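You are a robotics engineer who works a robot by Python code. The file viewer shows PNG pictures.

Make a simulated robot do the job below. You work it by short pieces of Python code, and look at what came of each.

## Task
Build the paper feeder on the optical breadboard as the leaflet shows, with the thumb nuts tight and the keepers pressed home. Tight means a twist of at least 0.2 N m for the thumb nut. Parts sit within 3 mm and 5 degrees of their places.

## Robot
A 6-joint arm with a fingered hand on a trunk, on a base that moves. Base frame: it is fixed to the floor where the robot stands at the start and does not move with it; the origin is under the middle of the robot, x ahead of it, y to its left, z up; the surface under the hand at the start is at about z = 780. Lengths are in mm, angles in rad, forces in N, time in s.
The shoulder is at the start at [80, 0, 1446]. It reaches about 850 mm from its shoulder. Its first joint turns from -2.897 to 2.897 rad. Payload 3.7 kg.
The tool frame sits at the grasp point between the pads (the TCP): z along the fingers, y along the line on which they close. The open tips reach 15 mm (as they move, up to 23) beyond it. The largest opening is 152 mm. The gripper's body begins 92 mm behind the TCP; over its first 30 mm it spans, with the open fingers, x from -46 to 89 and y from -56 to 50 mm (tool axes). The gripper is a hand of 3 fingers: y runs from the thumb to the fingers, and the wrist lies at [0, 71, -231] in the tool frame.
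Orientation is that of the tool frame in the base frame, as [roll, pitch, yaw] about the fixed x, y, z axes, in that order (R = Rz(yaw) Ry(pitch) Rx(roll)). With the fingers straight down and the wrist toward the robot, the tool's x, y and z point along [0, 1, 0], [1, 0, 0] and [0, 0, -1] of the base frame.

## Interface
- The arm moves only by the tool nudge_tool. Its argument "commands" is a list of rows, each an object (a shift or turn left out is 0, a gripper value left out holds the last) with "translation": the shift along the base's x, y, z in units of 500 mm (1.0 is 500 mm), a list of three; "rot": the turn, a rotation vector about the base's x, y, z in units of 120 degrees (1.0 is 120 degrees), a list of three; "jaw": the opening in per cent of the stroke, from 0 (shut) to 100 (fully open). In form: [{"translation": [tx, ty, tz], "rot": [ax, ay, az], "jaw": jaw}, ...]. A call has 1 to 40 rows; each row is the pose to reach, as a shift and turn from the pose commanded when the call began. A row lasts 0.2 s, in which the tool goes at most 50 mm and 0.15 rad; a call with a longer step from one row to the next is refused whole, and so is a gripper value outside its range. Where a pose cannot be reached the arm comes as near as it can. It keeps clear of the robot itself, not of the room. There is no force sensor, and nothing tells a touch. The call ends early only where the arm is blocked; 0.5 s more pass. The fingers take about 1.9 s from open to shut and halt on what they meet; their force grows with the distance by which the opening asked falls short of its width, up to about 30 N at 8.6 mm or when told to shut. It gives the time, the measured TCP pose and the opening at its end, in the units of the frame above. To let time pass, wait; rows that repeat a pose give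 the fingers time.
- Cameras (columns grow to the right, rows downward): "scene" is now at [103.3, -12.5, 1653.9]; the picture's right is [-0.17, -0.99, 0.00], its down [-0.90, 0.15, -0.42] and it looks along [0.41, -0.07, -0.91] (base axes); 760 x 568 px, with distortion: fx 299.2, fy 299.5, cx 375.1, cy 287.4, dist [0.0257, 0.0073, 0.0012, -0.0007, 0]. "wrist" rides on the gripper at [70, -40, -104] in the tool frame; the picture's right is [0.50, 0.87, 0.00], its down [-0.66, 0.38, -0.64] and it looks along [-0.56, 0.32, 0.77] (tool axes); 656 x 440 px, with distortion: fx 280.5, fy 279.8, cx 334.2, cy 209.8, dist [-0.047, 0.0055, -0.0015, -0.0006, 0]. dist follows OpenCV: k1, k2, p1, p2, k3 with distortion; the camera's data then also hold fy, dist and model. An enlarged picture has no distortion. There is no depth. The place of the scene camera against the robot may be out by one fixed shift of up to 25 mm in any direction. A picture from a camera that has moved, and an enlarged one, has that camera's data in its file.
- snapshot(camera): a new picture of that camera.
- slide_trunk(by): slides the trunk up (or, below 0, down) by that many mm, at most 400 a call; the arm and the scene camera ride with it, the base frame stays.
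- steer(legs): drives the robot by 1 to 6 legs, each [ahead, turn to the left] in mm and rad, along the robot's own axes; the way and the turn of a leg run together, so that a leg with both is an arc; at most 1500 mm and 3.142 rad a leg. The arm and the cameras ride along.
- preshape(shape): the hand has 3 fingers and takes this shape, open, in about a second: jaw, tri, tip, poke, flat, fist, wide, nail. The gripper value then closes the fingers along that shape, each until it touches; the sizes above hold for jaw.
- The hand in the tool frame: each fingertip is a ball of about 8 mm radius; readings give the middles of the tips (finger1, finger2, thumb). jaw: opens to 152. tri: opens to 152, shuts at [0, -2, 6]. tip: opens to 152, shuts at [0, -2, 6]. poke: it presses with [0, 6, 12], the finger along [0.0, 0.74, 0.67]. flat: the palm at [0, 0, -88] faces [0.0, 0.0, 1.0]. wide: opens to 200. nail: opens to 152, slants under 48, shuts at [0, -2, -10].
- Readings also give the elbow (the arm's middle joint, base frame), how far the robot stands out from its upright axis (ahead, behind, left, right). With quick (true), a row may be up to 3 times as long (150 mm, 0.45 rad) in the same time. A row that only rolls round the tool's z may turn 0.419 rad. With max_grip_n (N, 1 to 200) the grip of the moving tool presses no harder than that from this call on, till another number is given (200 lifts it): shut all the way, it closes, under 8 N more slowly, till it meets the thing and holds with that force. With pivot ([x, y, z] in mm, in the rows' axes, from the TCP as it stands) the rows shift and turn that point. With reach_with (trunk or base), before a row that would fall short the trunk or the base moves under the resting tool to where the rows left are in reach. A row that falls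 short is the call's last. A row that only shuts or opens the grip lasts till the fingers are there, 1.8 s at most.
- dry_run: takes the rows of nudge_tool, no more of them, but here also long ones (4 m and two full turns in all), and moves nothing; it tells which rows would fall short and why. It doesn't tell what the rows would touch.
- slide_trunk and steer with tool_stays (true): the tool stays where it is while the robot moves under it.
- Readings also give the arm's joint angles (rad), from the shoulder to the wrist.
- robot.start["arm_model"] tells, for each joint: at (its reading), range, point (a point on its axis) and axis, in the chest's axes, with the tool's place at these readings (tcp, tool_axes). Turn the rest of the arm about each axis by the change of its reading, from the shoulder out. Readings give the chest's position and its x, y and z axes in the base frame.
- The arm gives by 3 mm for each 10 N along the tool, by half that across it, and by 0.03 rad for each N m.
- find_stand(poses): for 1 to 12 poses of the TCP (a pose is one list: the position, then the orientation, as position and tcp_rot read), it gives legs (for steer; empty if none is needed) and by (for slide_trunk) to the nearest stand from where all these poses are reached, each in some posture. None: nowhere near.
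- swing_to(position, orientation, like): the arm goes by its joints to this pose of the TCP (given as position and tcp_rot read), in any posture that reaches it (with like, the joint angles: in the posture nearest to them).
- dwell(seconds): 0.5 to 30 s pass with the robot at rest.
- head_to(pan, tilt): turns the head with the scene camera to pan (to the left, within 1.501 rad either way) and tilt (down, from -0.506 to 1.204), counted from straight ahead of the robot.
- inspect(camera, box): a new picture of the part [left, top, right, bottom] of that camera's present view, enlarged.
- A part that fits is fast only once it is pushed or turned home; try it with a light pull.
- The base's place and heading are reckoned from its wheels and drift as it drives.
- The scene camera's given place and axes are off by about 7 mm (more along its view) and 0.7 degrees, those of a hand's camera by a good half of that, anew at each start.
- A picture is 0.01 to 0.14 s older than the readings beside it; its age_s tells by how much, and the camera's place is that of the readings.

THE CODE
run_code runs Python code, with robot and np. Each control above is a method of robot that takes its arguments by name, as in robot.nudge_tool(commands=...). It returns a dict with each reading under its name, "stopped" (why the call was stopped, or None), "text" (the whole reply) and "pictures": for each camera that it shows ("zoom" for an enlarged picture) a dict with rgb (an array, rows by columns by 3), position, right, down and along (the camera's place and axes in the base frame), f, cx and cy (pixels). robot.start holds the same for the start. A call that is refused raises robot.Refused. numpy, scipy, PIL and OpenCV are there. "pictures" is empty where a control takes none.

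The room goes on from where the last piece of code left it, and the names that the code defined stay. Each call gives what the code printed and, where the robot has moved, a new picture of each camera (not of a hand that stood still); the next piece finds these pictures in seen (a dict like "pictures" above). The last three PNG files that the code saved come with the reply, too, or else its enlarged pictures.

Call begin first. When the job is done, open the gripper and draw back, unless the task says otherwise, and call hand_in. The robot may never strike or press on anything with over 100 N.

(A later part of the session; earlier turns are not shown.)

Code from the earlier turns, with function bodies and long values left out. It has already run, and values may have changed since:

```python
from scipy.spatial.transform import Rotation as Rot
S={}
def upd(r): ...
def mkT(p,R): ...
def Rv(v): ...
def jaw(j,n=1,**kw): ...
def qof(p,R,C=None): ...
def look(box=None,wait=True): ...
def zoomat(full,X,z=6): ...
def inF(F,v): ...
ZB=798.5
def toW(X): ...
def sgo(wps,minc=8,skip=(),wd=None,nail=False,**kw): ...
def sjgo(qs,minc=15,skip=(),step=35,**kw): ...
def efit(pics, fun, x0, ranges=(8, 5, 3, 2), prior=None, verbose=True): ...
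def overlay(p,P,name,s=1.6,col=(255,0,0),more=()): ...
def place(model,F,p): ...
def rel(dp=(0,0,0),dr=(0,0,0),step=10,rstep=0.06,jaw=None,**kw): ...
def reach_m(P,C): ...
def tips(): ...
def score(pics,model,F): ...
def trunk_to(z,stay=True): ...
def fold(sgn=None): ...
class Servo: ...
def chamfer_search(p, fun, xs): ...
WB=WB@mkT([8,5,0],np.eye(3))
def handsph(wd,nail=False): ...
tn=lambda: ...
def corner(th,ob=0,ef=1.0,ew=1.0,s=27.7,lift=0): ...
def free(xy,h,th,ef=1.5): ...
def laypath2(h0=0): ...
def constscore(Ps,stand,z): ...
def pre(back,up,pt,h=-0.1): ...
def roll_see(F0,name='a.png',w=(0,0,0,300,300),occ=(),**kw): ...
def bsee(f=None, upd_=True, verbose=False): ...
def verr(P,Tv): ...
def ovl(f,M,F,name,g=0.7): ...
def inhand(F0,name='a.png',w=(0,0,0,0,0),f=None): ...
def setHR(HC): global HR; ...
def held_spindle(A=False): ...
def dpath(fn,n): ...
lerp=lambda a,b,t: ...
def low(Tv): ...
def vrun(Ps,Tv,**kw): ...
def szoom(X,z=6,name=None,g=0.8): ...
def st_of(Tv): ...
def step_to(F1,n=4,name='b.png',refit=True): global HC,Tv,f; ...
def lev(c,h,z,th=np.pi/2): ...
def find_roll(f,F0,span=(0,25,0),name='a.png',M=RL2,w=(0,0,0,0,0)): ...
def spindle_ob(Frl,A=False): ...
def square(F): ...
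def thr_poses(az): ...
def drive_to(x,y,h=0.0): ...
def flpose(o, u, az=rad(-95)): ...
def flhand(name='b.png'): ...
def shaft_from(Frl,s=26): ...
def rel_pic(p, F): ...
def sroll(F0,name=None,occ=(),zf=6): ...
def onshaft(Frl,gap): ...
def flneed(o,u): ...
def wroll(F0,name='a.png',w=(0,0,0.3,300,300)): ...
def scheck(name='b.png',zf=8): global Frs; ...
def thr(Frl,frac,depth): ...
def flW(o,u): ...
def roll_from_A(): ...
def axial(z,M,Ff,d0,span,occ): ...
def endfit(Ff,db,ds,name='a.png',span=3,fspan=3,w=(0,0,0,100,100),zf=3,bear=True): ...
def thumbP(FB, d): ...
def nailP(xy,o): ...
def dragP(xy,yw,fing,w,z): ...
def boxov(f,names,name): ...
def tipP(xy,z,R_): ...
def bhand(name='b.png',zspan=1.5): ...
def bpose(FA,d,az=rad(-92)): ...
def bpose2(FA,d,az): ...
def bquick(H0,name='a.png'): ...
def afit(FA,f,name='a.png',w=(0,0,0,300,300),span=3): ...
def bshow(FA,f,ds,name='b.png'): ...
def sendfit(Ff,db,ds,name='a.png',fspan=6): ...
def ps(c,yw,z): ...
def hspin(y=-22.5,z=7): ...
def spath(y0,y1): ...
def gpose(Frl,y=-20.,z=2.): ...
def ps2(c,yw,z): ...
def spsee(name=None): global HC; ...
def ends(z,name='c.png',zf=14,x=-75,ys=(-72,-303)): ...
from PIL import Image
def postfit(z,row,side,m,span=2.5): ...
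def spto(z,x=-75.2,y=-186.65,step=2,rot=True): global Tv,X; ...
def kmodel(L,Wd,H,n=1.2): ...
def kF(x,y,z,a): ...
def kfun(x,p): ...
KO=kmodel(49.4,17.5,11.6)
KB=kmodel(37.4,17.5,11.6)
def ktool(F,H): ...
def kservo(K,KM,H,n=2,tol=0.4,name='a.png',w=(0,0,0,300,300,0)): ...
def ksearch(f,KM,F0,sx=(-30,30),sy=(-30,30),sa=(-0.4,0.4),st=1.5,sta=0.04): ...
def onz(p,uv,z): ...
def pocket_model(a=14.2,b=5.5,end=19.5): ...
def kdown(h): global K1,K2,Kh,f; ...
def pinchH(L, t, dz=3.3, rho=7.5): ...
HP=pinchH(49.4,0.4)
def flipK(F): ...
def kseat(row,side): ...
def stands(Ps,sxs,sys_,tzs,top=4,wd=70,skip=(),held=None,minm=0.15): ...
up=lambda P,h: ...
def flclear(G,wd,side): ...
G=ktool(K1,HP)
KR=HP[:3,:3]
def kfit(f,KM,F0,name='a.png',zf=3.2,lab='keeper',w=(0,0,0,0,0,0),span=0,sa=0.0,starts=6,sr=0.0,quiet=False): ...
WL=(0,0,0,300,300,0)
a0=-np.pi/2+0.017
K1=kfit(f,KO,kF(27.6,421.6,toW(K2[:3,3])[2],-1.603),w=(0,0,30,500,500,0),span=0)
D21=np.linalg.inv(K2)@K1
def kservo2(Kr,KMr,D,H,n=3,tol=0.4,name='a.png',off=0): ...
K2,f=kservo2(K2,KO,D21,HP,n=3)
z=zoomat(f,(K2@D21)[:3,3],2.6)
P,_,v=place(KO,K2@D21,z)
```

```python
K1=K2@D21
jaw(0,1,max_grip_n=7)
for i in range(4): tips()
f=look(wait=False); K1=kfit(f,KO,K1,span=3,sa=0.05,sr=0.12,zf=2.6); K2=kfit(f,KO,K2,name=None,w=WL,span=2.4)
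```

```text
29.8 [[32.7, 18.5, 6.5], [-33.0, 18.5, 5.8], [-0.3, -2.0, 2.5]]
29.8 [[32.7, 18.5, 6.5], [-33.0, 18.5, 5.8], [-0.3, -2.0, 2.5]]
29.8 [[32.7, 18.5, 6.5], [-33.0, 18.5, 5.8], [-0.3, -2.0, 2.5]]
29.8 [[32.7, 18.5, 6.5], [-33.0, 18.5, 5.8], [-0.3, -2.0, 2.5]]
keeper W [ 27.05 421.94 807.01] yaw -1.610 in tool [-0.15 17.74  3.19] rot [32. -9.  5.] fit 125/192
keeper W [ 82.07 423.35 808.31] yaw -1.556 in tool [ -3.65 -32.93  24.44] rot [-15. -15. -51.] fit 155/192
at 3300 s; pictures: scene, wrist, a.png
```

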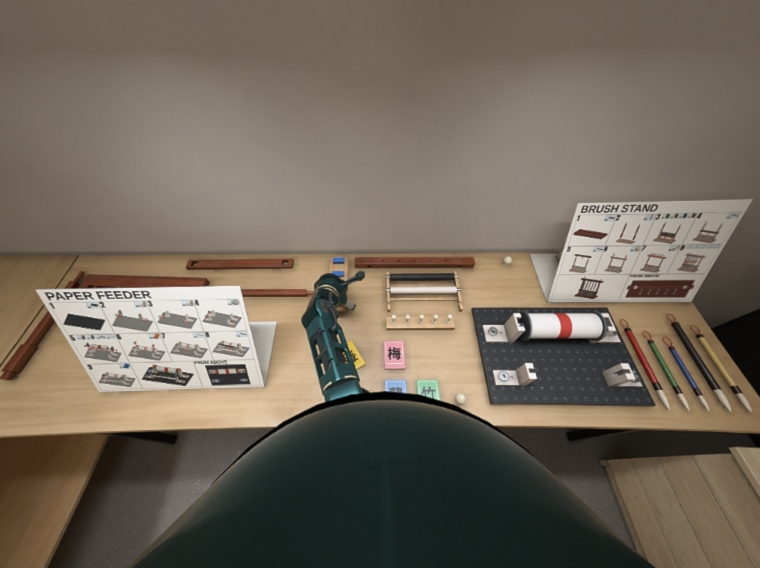

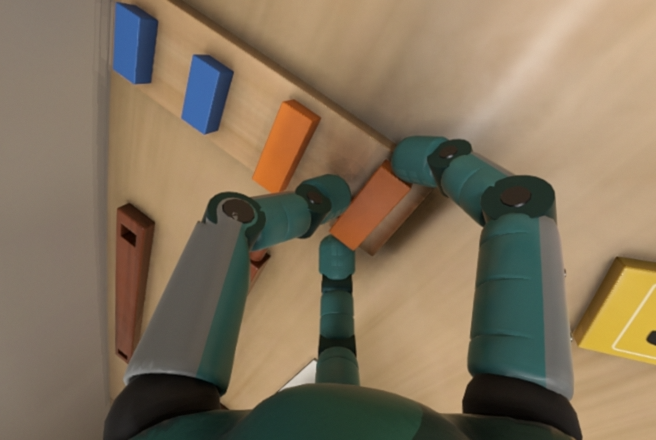

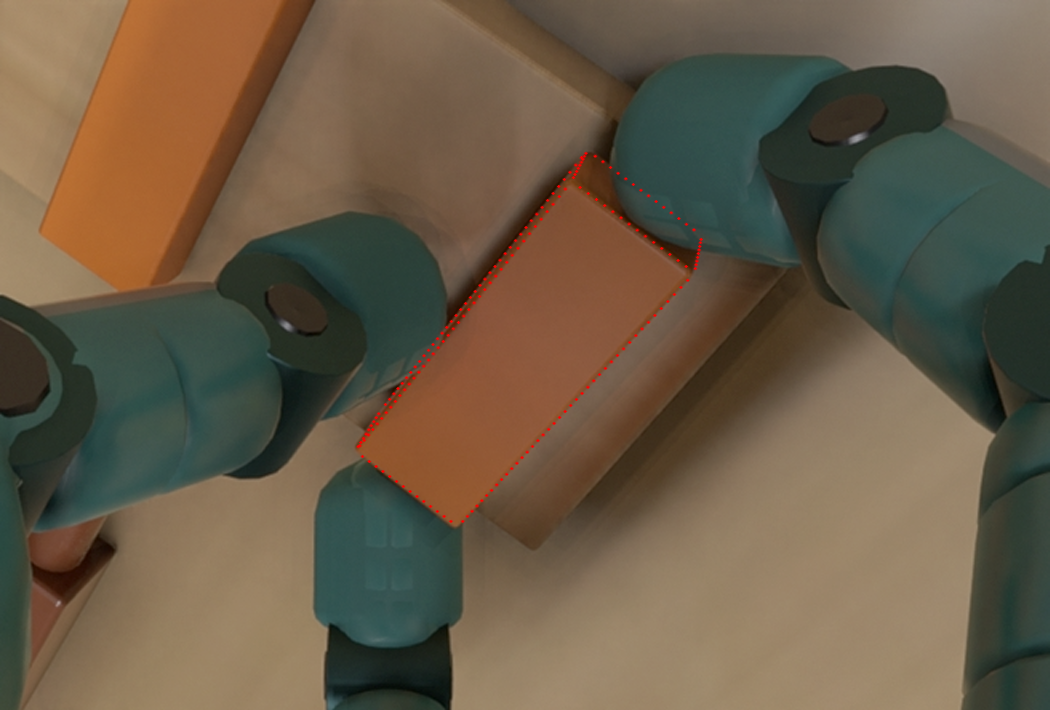

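```python
Kh=np.linalg.inv(f['Tt'])@K1
rel((0,0,6),step=1.5); tips(); f=look(wait=False); K1=kfit(f,KO,f['Tt']@Kh,span=1.8,sa=0.025,sr=0.06,zf=2.6)
```

```text
29.8 [[33.1, 19.7, 6.7], [-32.8, 17.9, 7.6], [-0.3, -2.0, 2.5]]
keeper W [ 29.11 420.79 817.63] yaw -1.609 in tool [ 1.14 15.56  0.44] rot [-33.  -5.   1.] fit 128/192
at 3304 s; pictures: scene, wrist, a.png
```

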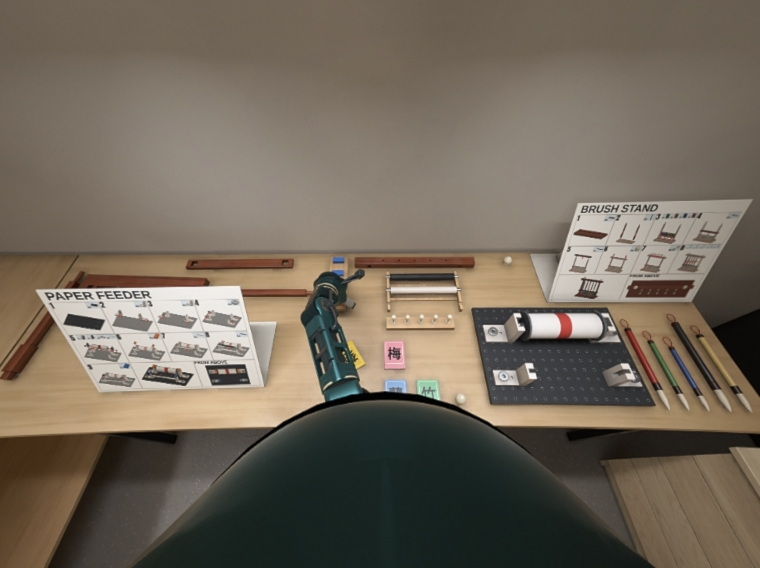

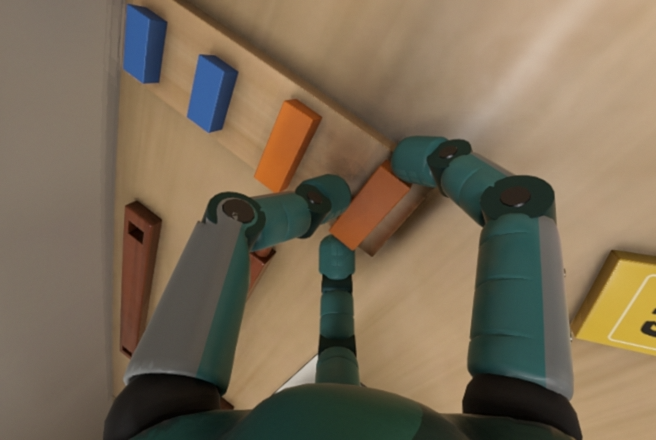

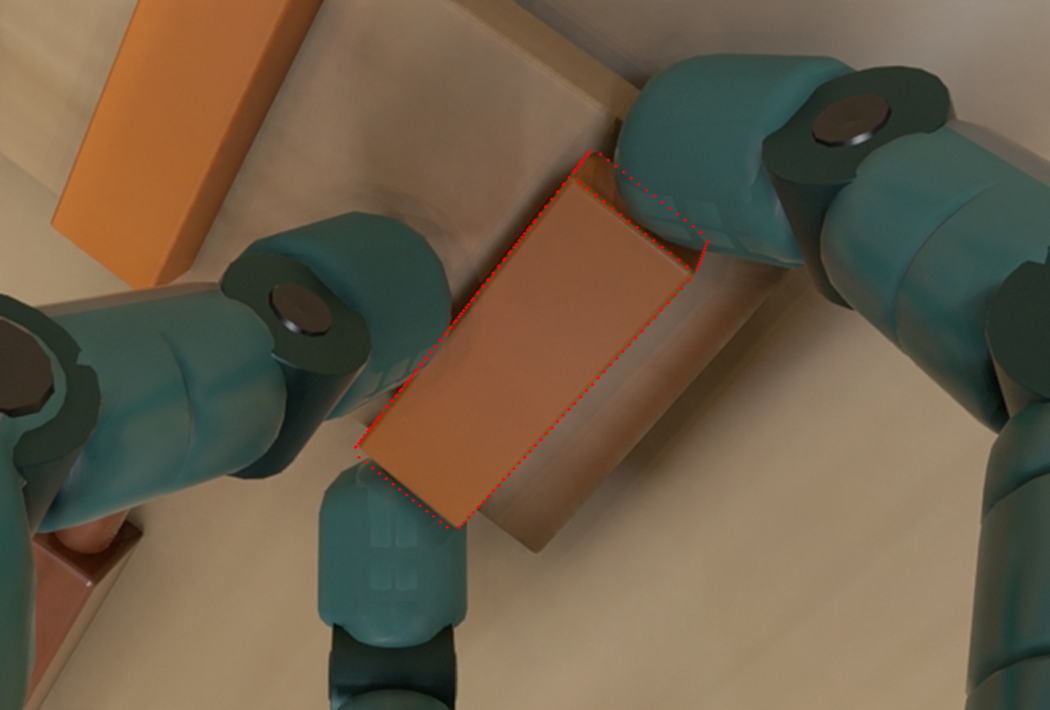

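```python
rel((0,0,14),step=2.5)
Kh=HP@mkT([0,0,0.3],np.eye(3))
def khand(KM,name='a.png',w=(0,0,20,300,300,0),f=None,quiet=False):
    f=look() if f is None else f
    F=kfit(f,KM,f['Tt']@Kh,span=0,zf=2.6,w=w,name=name,lab='held',quiet=quiet); return np.linalg.inv(f['Tt'])@F
Kh=khand(KO); zref=zoomat(look(wait=False),(S['Tt']@Kh)[:3,3],4)
upd(robot.dwell(seconds=8)); Kh2=khand(KO,'b.png')
z2=zoomat(look(wait=False),(S['Tt']@Kh)[:3,3],4)
Image.fromarray(np.hstack([zref['rgb'],z2['rgb']])).save('c.png')
```

```text
held W [ 28.18 421.25 828.04] yaw -1.607 in tool [ 0.01 16.66  2.9 ] rot [ 2. -0. -2.] fit 92/192
held W [ 28.27 421.81 828.5 ] yaw -1.607 in tool [ 0.02 16.64  2.9 ] rot [ 4.  1. -2.] fit 91/192
at 3321 s; pictures: scene, wrist, a.png, b.png, c.png
```

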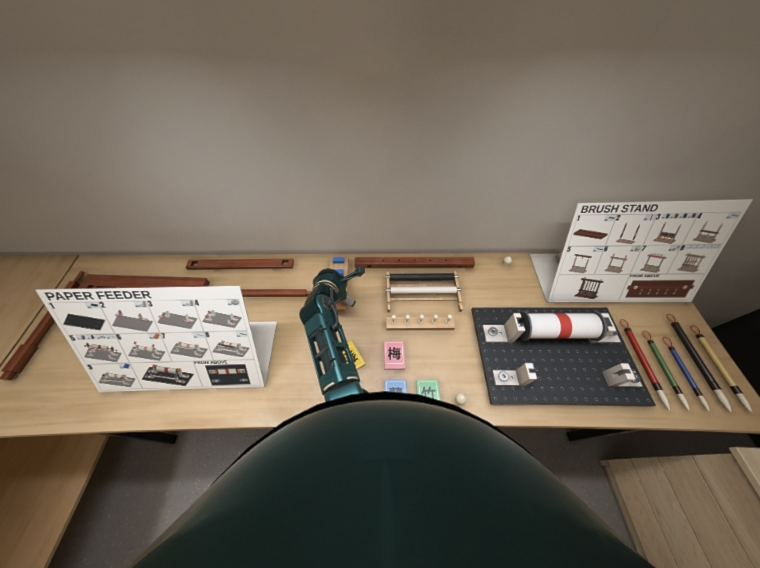

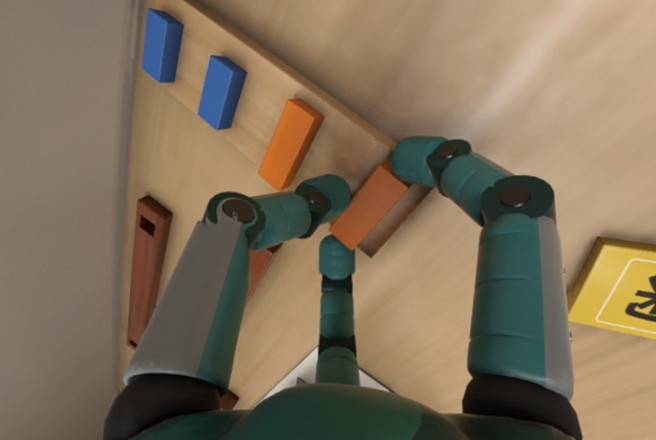

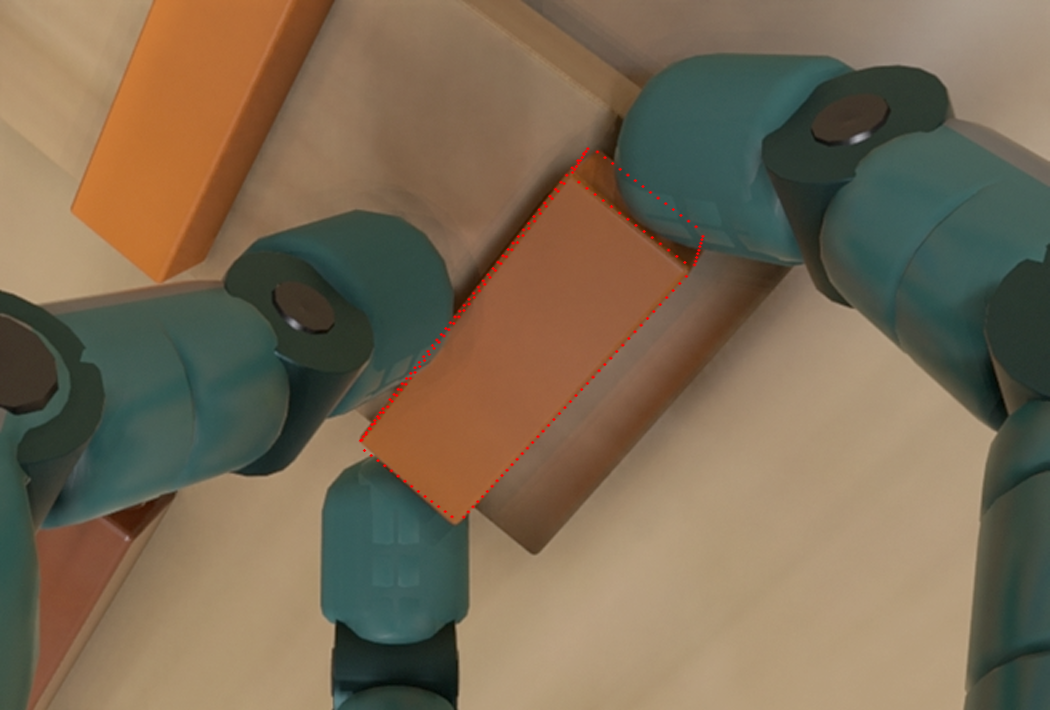

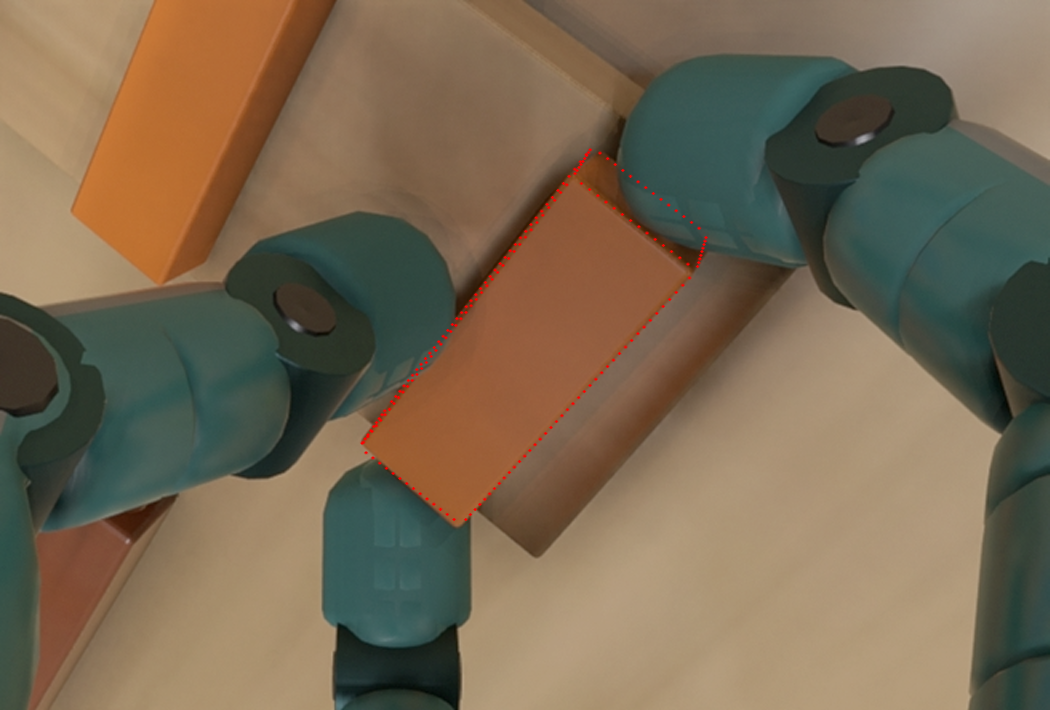

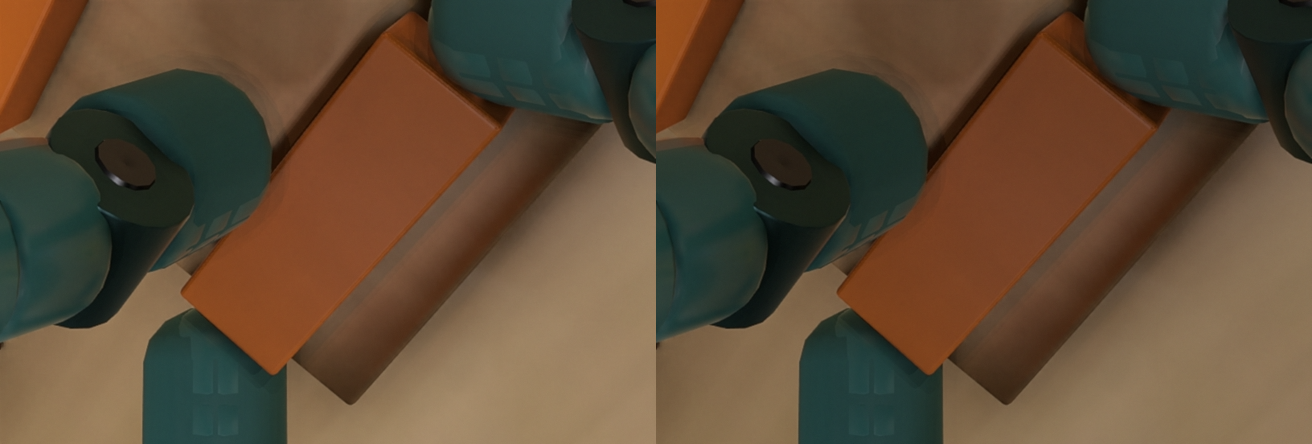

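```python
rel((0,0,-20),step=1.5); f=look()
K2=kfit(f,KO,kF(82.1,423.35,808.3,-1.556),name='b.png',w=(0,0,0,30,30,0),span=2.4); Kh2=khand(KO,f=f)
```

```text
keeper W [ 82.98 423.81 808.87] yaw -1.555 in tool [ -3.71 -32.88  24.86] rot [-20. -15. -52.] fit 156/192
held W [ 28.15 421.97 808.64] yaw -1.606 in tool [ 0.16 17.15  2.69] rot [10. -0. -1.] fit 114/192
at 3329 s; pictures: scene, wrist, b.png, a.png
```

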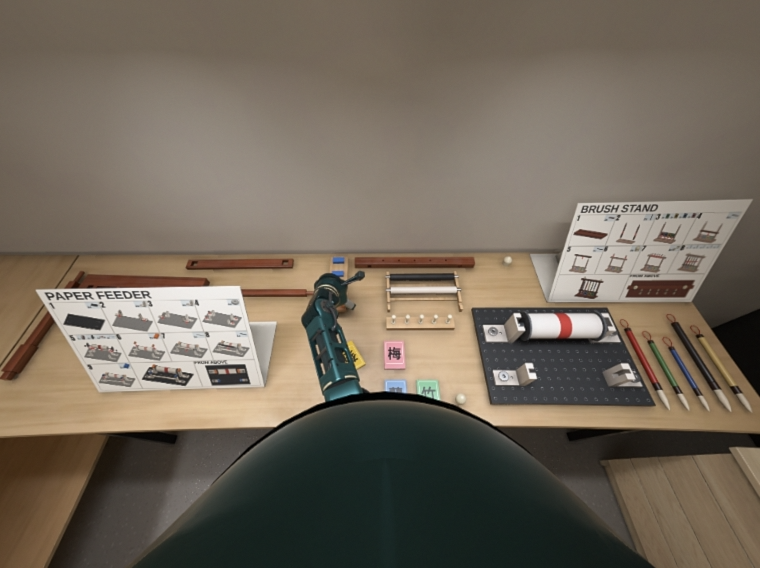

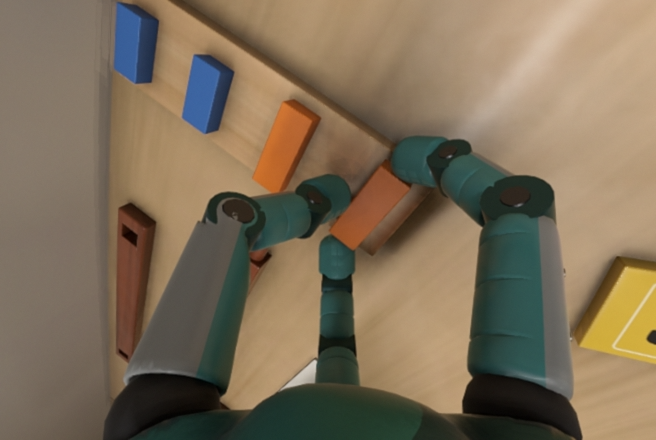

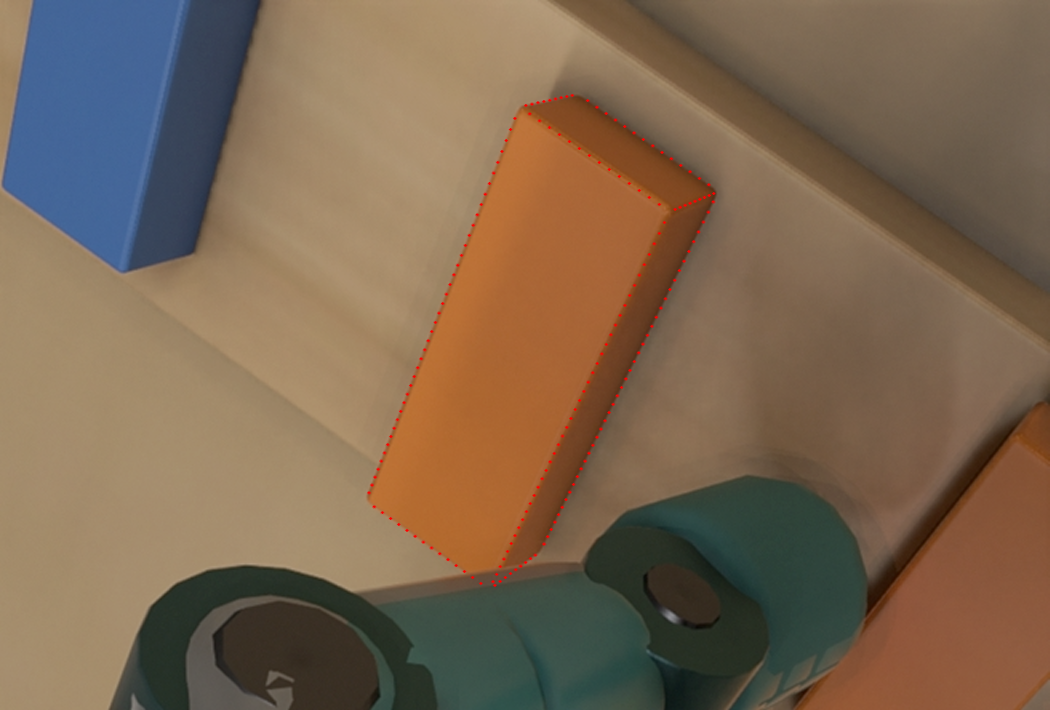

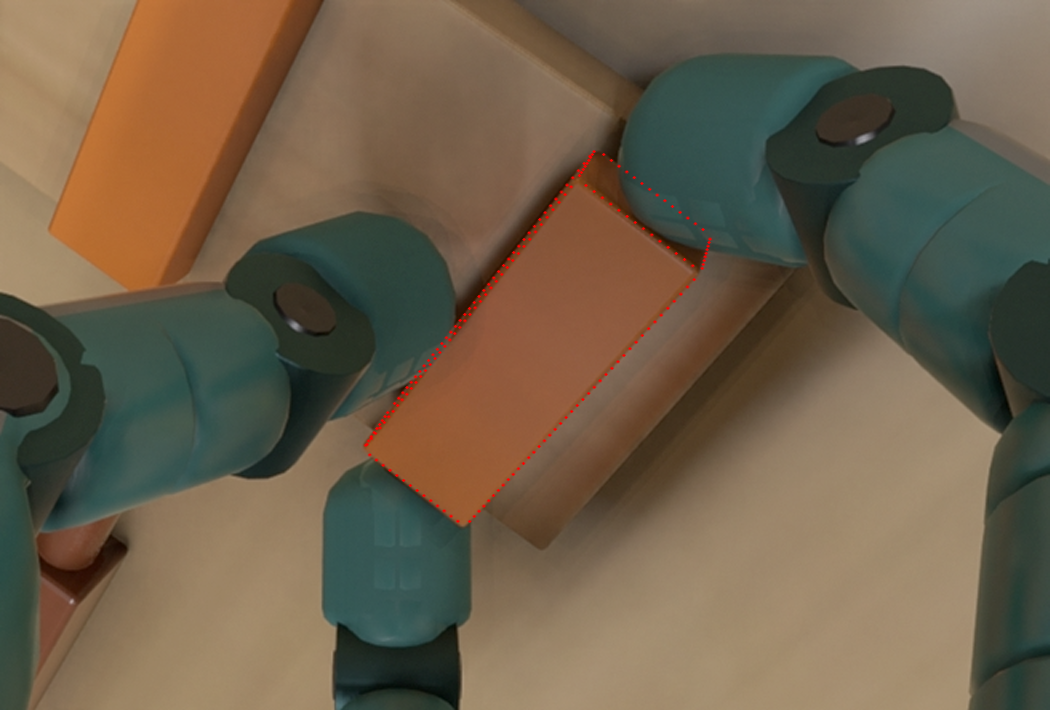

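```python
Kh=Kh2; K1=f['Tt']@Kh
dr=np.array([0,0,0.052]); c=K1[:3,3]; dp=c+Rv(dr)@(f['Tt'][:3,3]-c)-f['Tt'][:3,3]
rel(dp,dr,rstep=0.015); f=look()
def kchk(KMr=KO,KM=KO):
    global K2,K1,Kh
    K2=kfit(f,KMr,K2,name='b.png',w=(0,0,0,30,30,0),span=2.4,starts=3); Kh2=khand(KM,f=f); print('rel',(np.linalg.inv(K2)@f['Tt']@Kh2)[:3,3])
kchk()
rel((0,0,4),step=1); f=look(); kchk()
```

```text
keeper W [ 83.36 425.07 808.33] yaw -1.511 in tool [ -3.23 -32.86  25.09] rot [-23. -15. -46.] fit 159/192
held W [ 28.67 420.84 807.93] yaw -1.561 in tool [ 0.4  17.1   2.71] rot [9. 0. 1.] fit 105/192
rel [  0.98 -54.85  -0.1 ]
keeper W [ 82.56 425.42 811.52] yaw -1.509 in tool [ -3.38 -32.6   26.32] rot [-42. -16. -48.] fit 156/192
held W [ 27.63 421.07 812.42] yaw -1.561 in tool [ 0.32 17.07  2.74] rot [10.  1.  2.] fit 116/192
rel [  0.96 -55.1    0.03]
at 3341 s; pictures: scene, wrist, b.png, a.png
```

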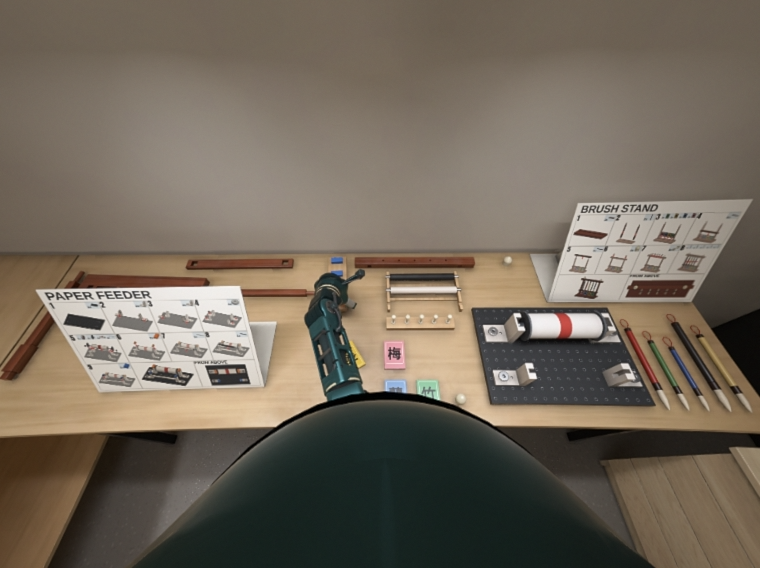

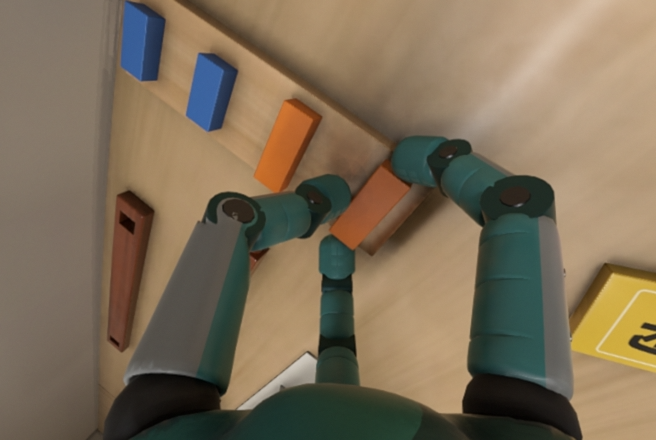

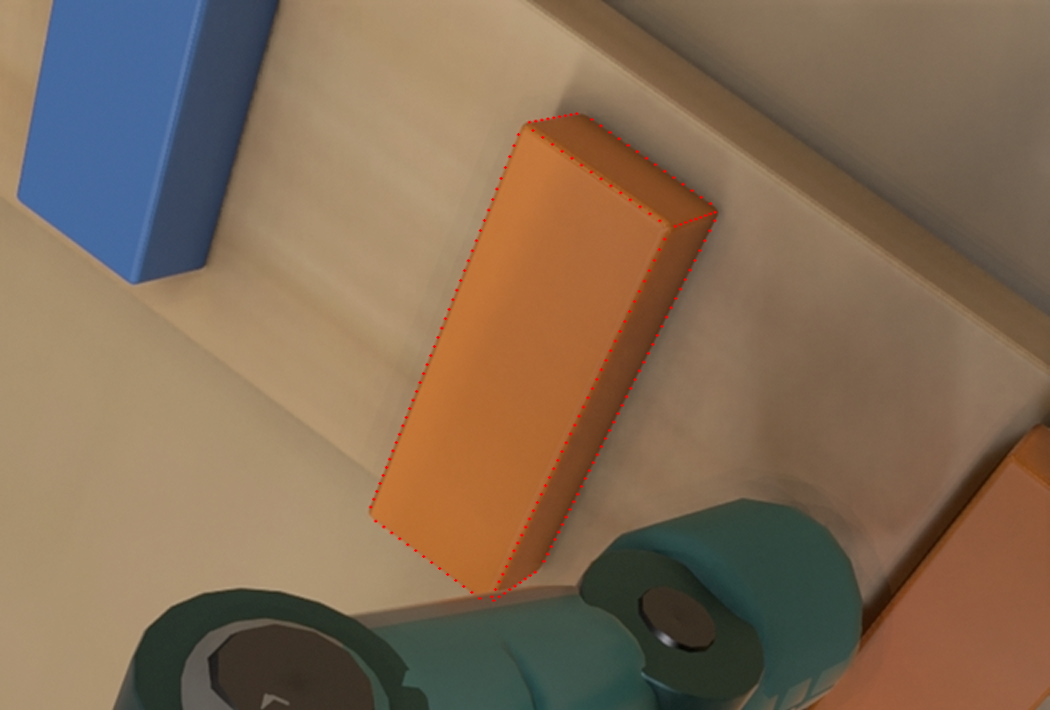

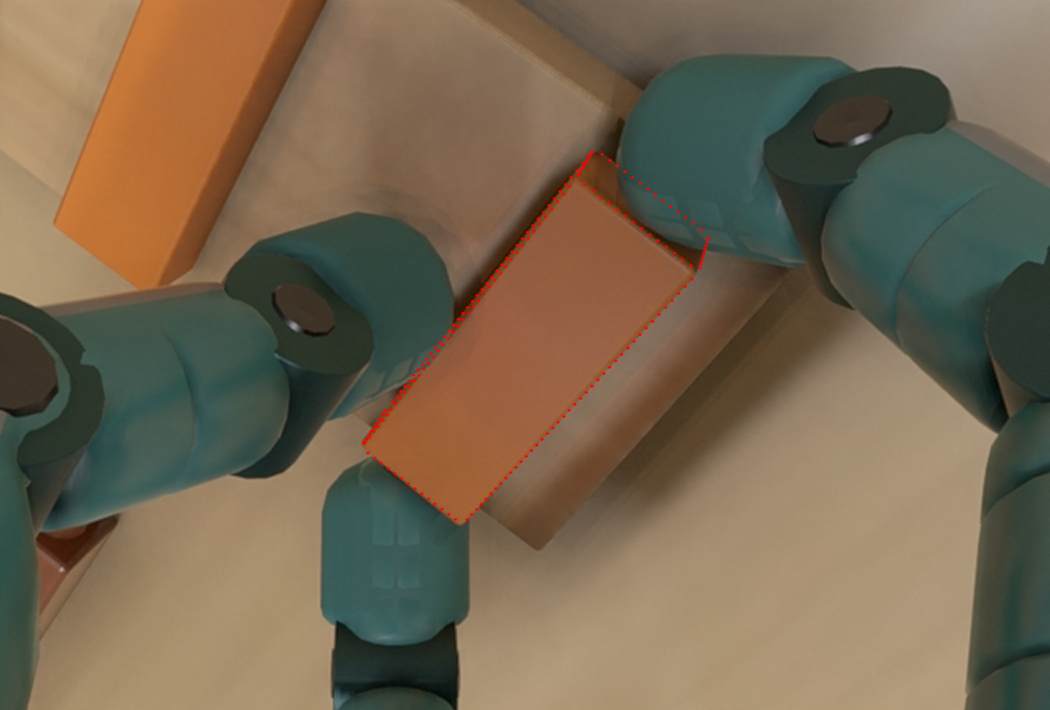

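```python
rel((0,0,-4),step=1); f=look(); K1=f['Tt']@Kh
dr=np.array([0,0,-0.05]); c=K1[:3,3]; dp=c+Rv(dr)@(f['Tt'][:3,3]-c)-f['Tt'][:3,3]
rel(dp,dr,rstep=0.015); f=look(); kchk(); tips()
T=f['Tt']; ft=np.array(S['r']['fingertips']); 
def ballpts(c,r,cam):
    d=cam-c; d/=np.linalg.norm(d); a=np.cross(d,[0,0,1.]); a/=np.linalg.norm(a); b=np.cross(d,a); t=np.linspace(0,6.28,50)[:,None]; return c+r*(a*np.cos(t)+b*np.sin(t))
for nm,i in (('a.png',0),('b.png',1)):
    z=zoomat(f,inF(T,ft[i]),6); q=dict(z); q['rgb']=(255*(z['rgb']/255.)**0.55).astype(np.uint8); overlay(q,ballpts(inF(T,ft[i]),8,z['position']),nm)
sz=szoom(K1[:3,3],12,'c.png',g=0.6)
```

```text
keeper W [ 83.47 424.03 808.49] yaw -1.554 in tool [ -3.77 -32.73  25.25] rot [-24. -15. -51.] fit 157/192
held W [ 28.73 421.97 808.34] yaw -1.605 in tool [ 0.26 17.07  2.72] rot [ 8. -1. -2.] fit 106/192
rel [  1.12 -54.77   0.04]
29.6 [[33.1, 19.7, 6.7], [-32.8, 17.9, 7.6], [-0.3, -2.0, 2.5]]
at 3353 s; pictures: scene, wrist, a.png, b.png, c.png
```

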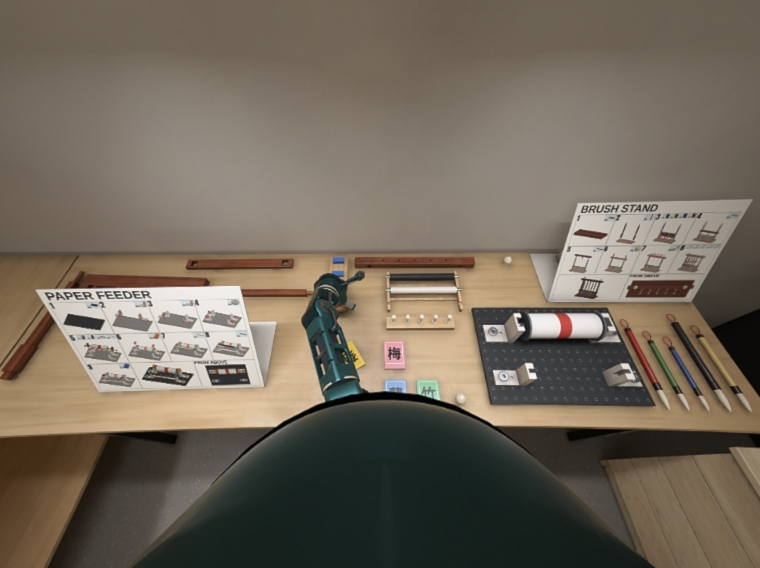

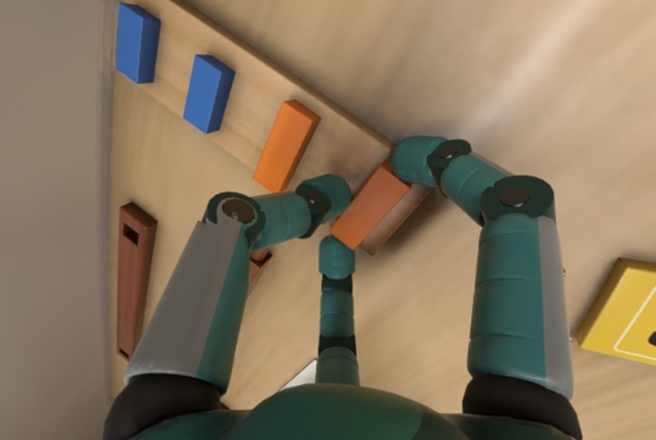

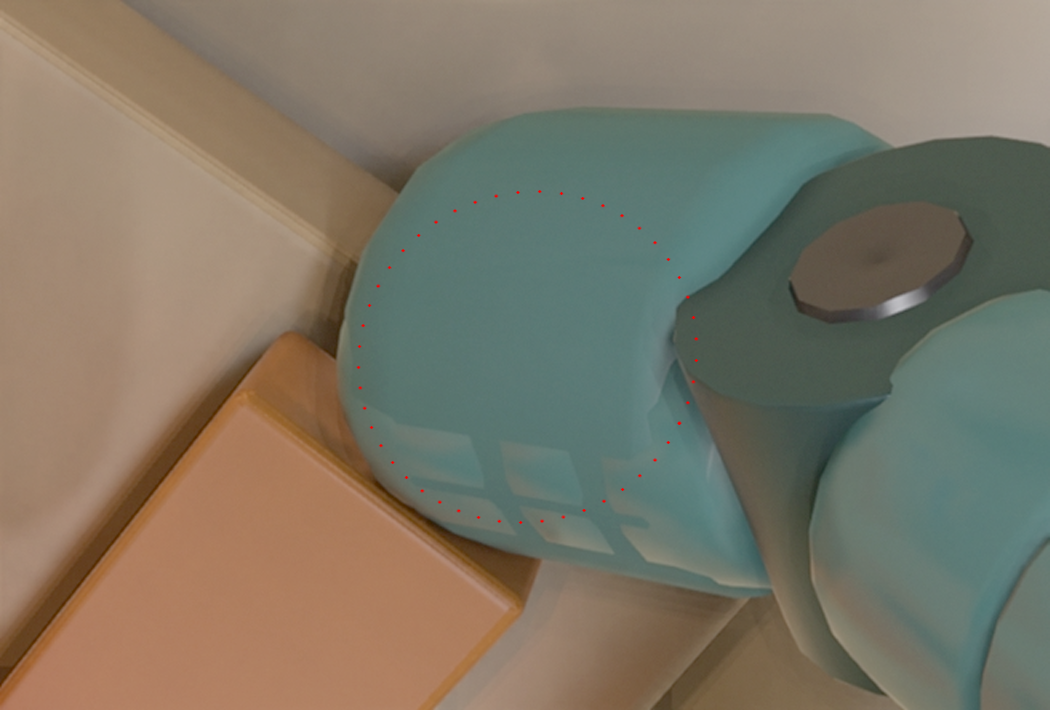

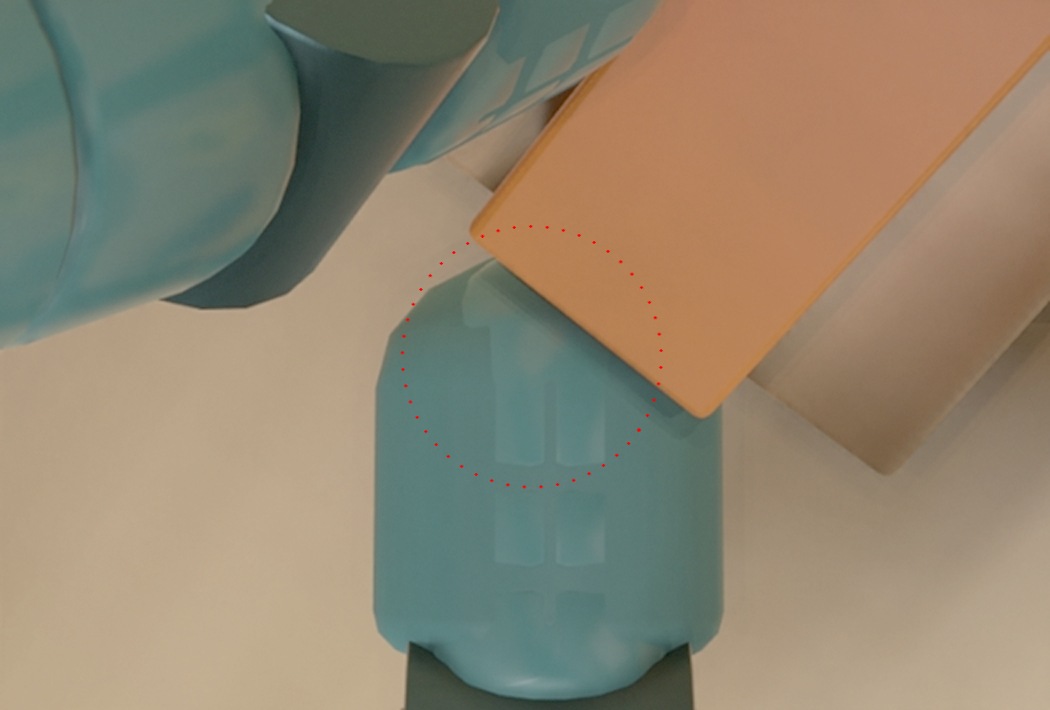

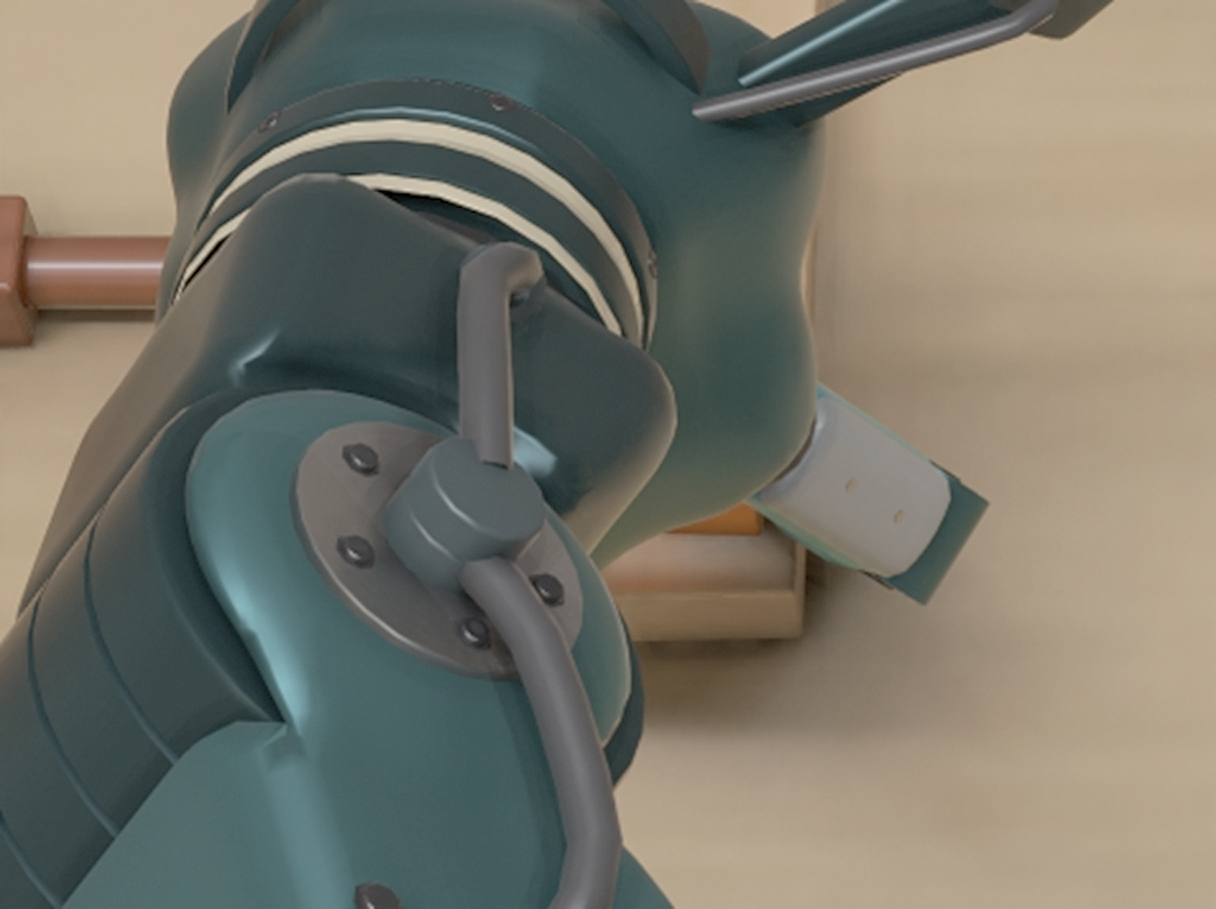

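```python
jaw(46,1,max_grip_n=20); tips()
f=look(wait=False); K2=kfit(f,KO,K2,name=None,w=WL,span=2.4,starts=3)
K1=f['Tt']@Kh; K1[2,3]=K2[2,3]; K1=kfit(f,KO,kF(*toW(K1[:3,3]),-1.605),w=(0,0,30,500,500,0),span=0,zf=2.6); D21=np.linalg.inv(K2)@K1
HP=pinchH(49.4,0.4,dz=1.6)
K2,f=kservo2(K2,KO,D21,HP,n=4,tol=0.35)
```

```text
71.0 [[38.2, 21.6, 5.4], [-37.3, 22.5, 5.9], [-0.6, -42.4, 5.5]]
keeper W [ 83.51 424.31 808.61] yaw -1.554 in tool [ -3.72 -32.18  25.63] rot [-12. -15. -52.] fit 143/192
keeper W [ 28.75 422.19 808.62] yaw -1.605 in tool [ 0.37 17.53  2.95] rot [-28.   1.  -3.] fit 127/192
ref [ 83.5  424.31 808.64] err [ 0.04 -0.3   1.21] [ 2. 28.  2.]
ref [ 83.04 424.36 808.55] err [ 0.54 -0.32 -0.46] [-1. -3.  2.]
ref [ 83.05 424.39 808.63] err [ 0.61 -0.33 -0.39] [-2. -3.  1.]
ref [ 82.94 424.49 808.85] err [-0.43 -0.31  0.65] [-4. -2.  1.]
ref [ 82.63 423.77 808.41] err [-0.43  0.8   0.13] [-11.  -1.  -1.]
at 3360 s; pictures: scene, wrist, a.png
```

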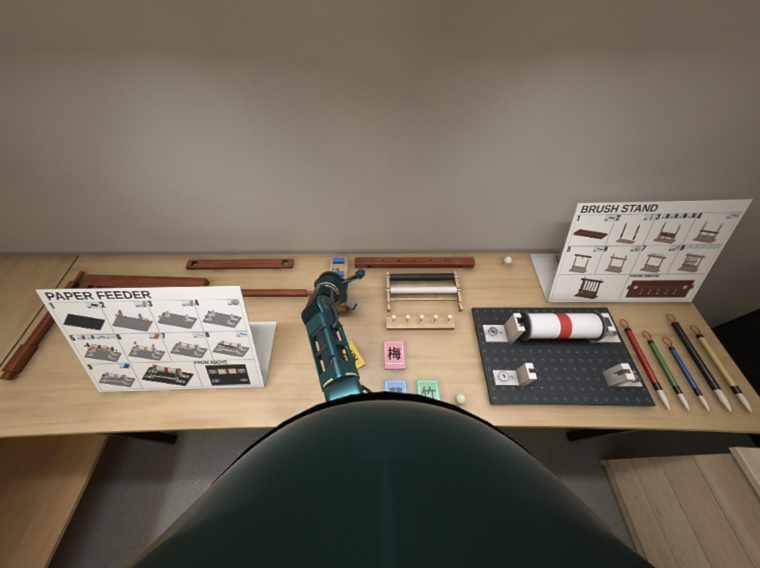

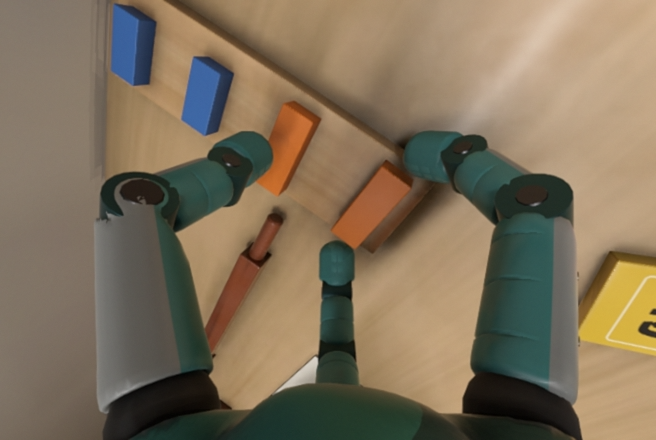

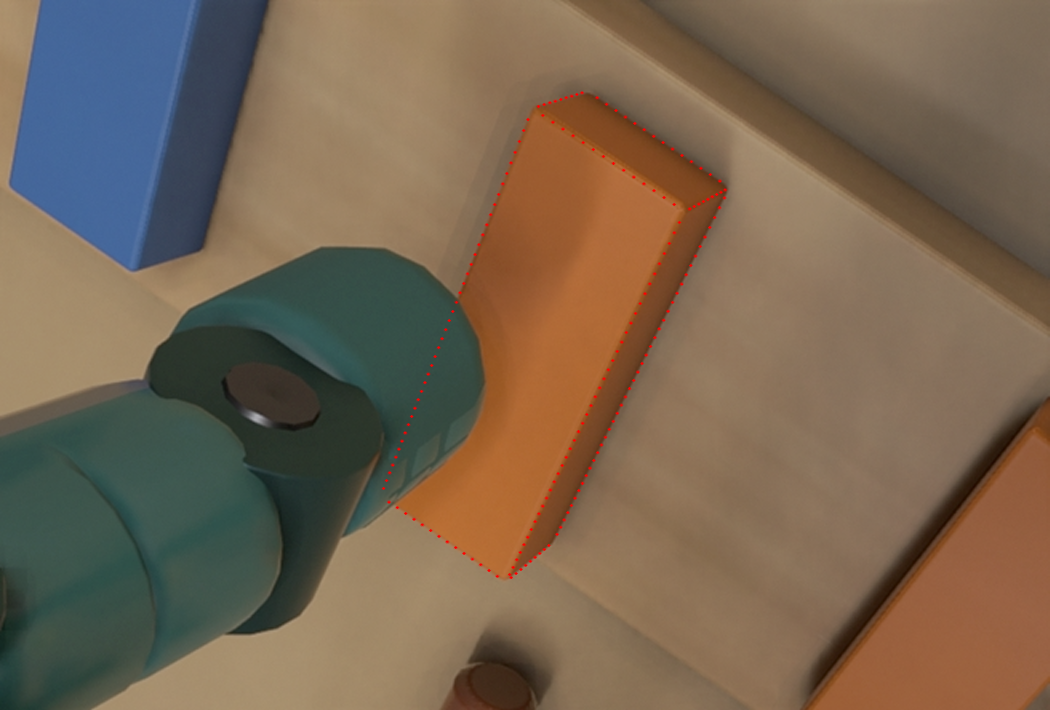

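```python
Kh=np.linalg.inv(f['Tt'])@K2@D21; print(Kh[:3,3])
jaw(0,1,max_grip_n=7); tips(); tips()
f=look(wait=False); kchk()
rel((0,0,4),step=1); f=look(); kchk()
```

```text
[-0.68 18.32  4.29]
28.6 [[31.8, 17.9, 5.6], [-29.3, 18.3, 6.1], [0.2, -2.7, 2.4]]
28.6 [[31.8, 17.9, 5.6], [-29.3, 18.3, 6.1], [0.2, -2.7, 2.4]]
keeper W [ 83.31 424.58 809.07] yaw -1.552 in tool [ -4.33 -32.3   25.42] rot [ 11.  -8. -54.] fit 157/192
held W [ 28.98 423.75 809.  ] yaw -1.616 in tool [-1.63 17.79  4.52] rot [ 7. 13.  7.] fit 99/192
rel [ -0.17 -54.34   0.35]
keeper W [ 82.81 424.33 808.15] yaw -1.551 in tool [ -4.07 -30.9   28.92] rot [  7. -13. -54.] fit 160/192
held W [ 28.38 423.76 811.86] yaw -1.617 in tool [-1.59 17.83  4.51] rot [18. 13.  7.] fit 103/192
rel [ -0.47 -54.42   3.85]
at 3374 s; pictures: scene, wrist, b.png, a.png
```

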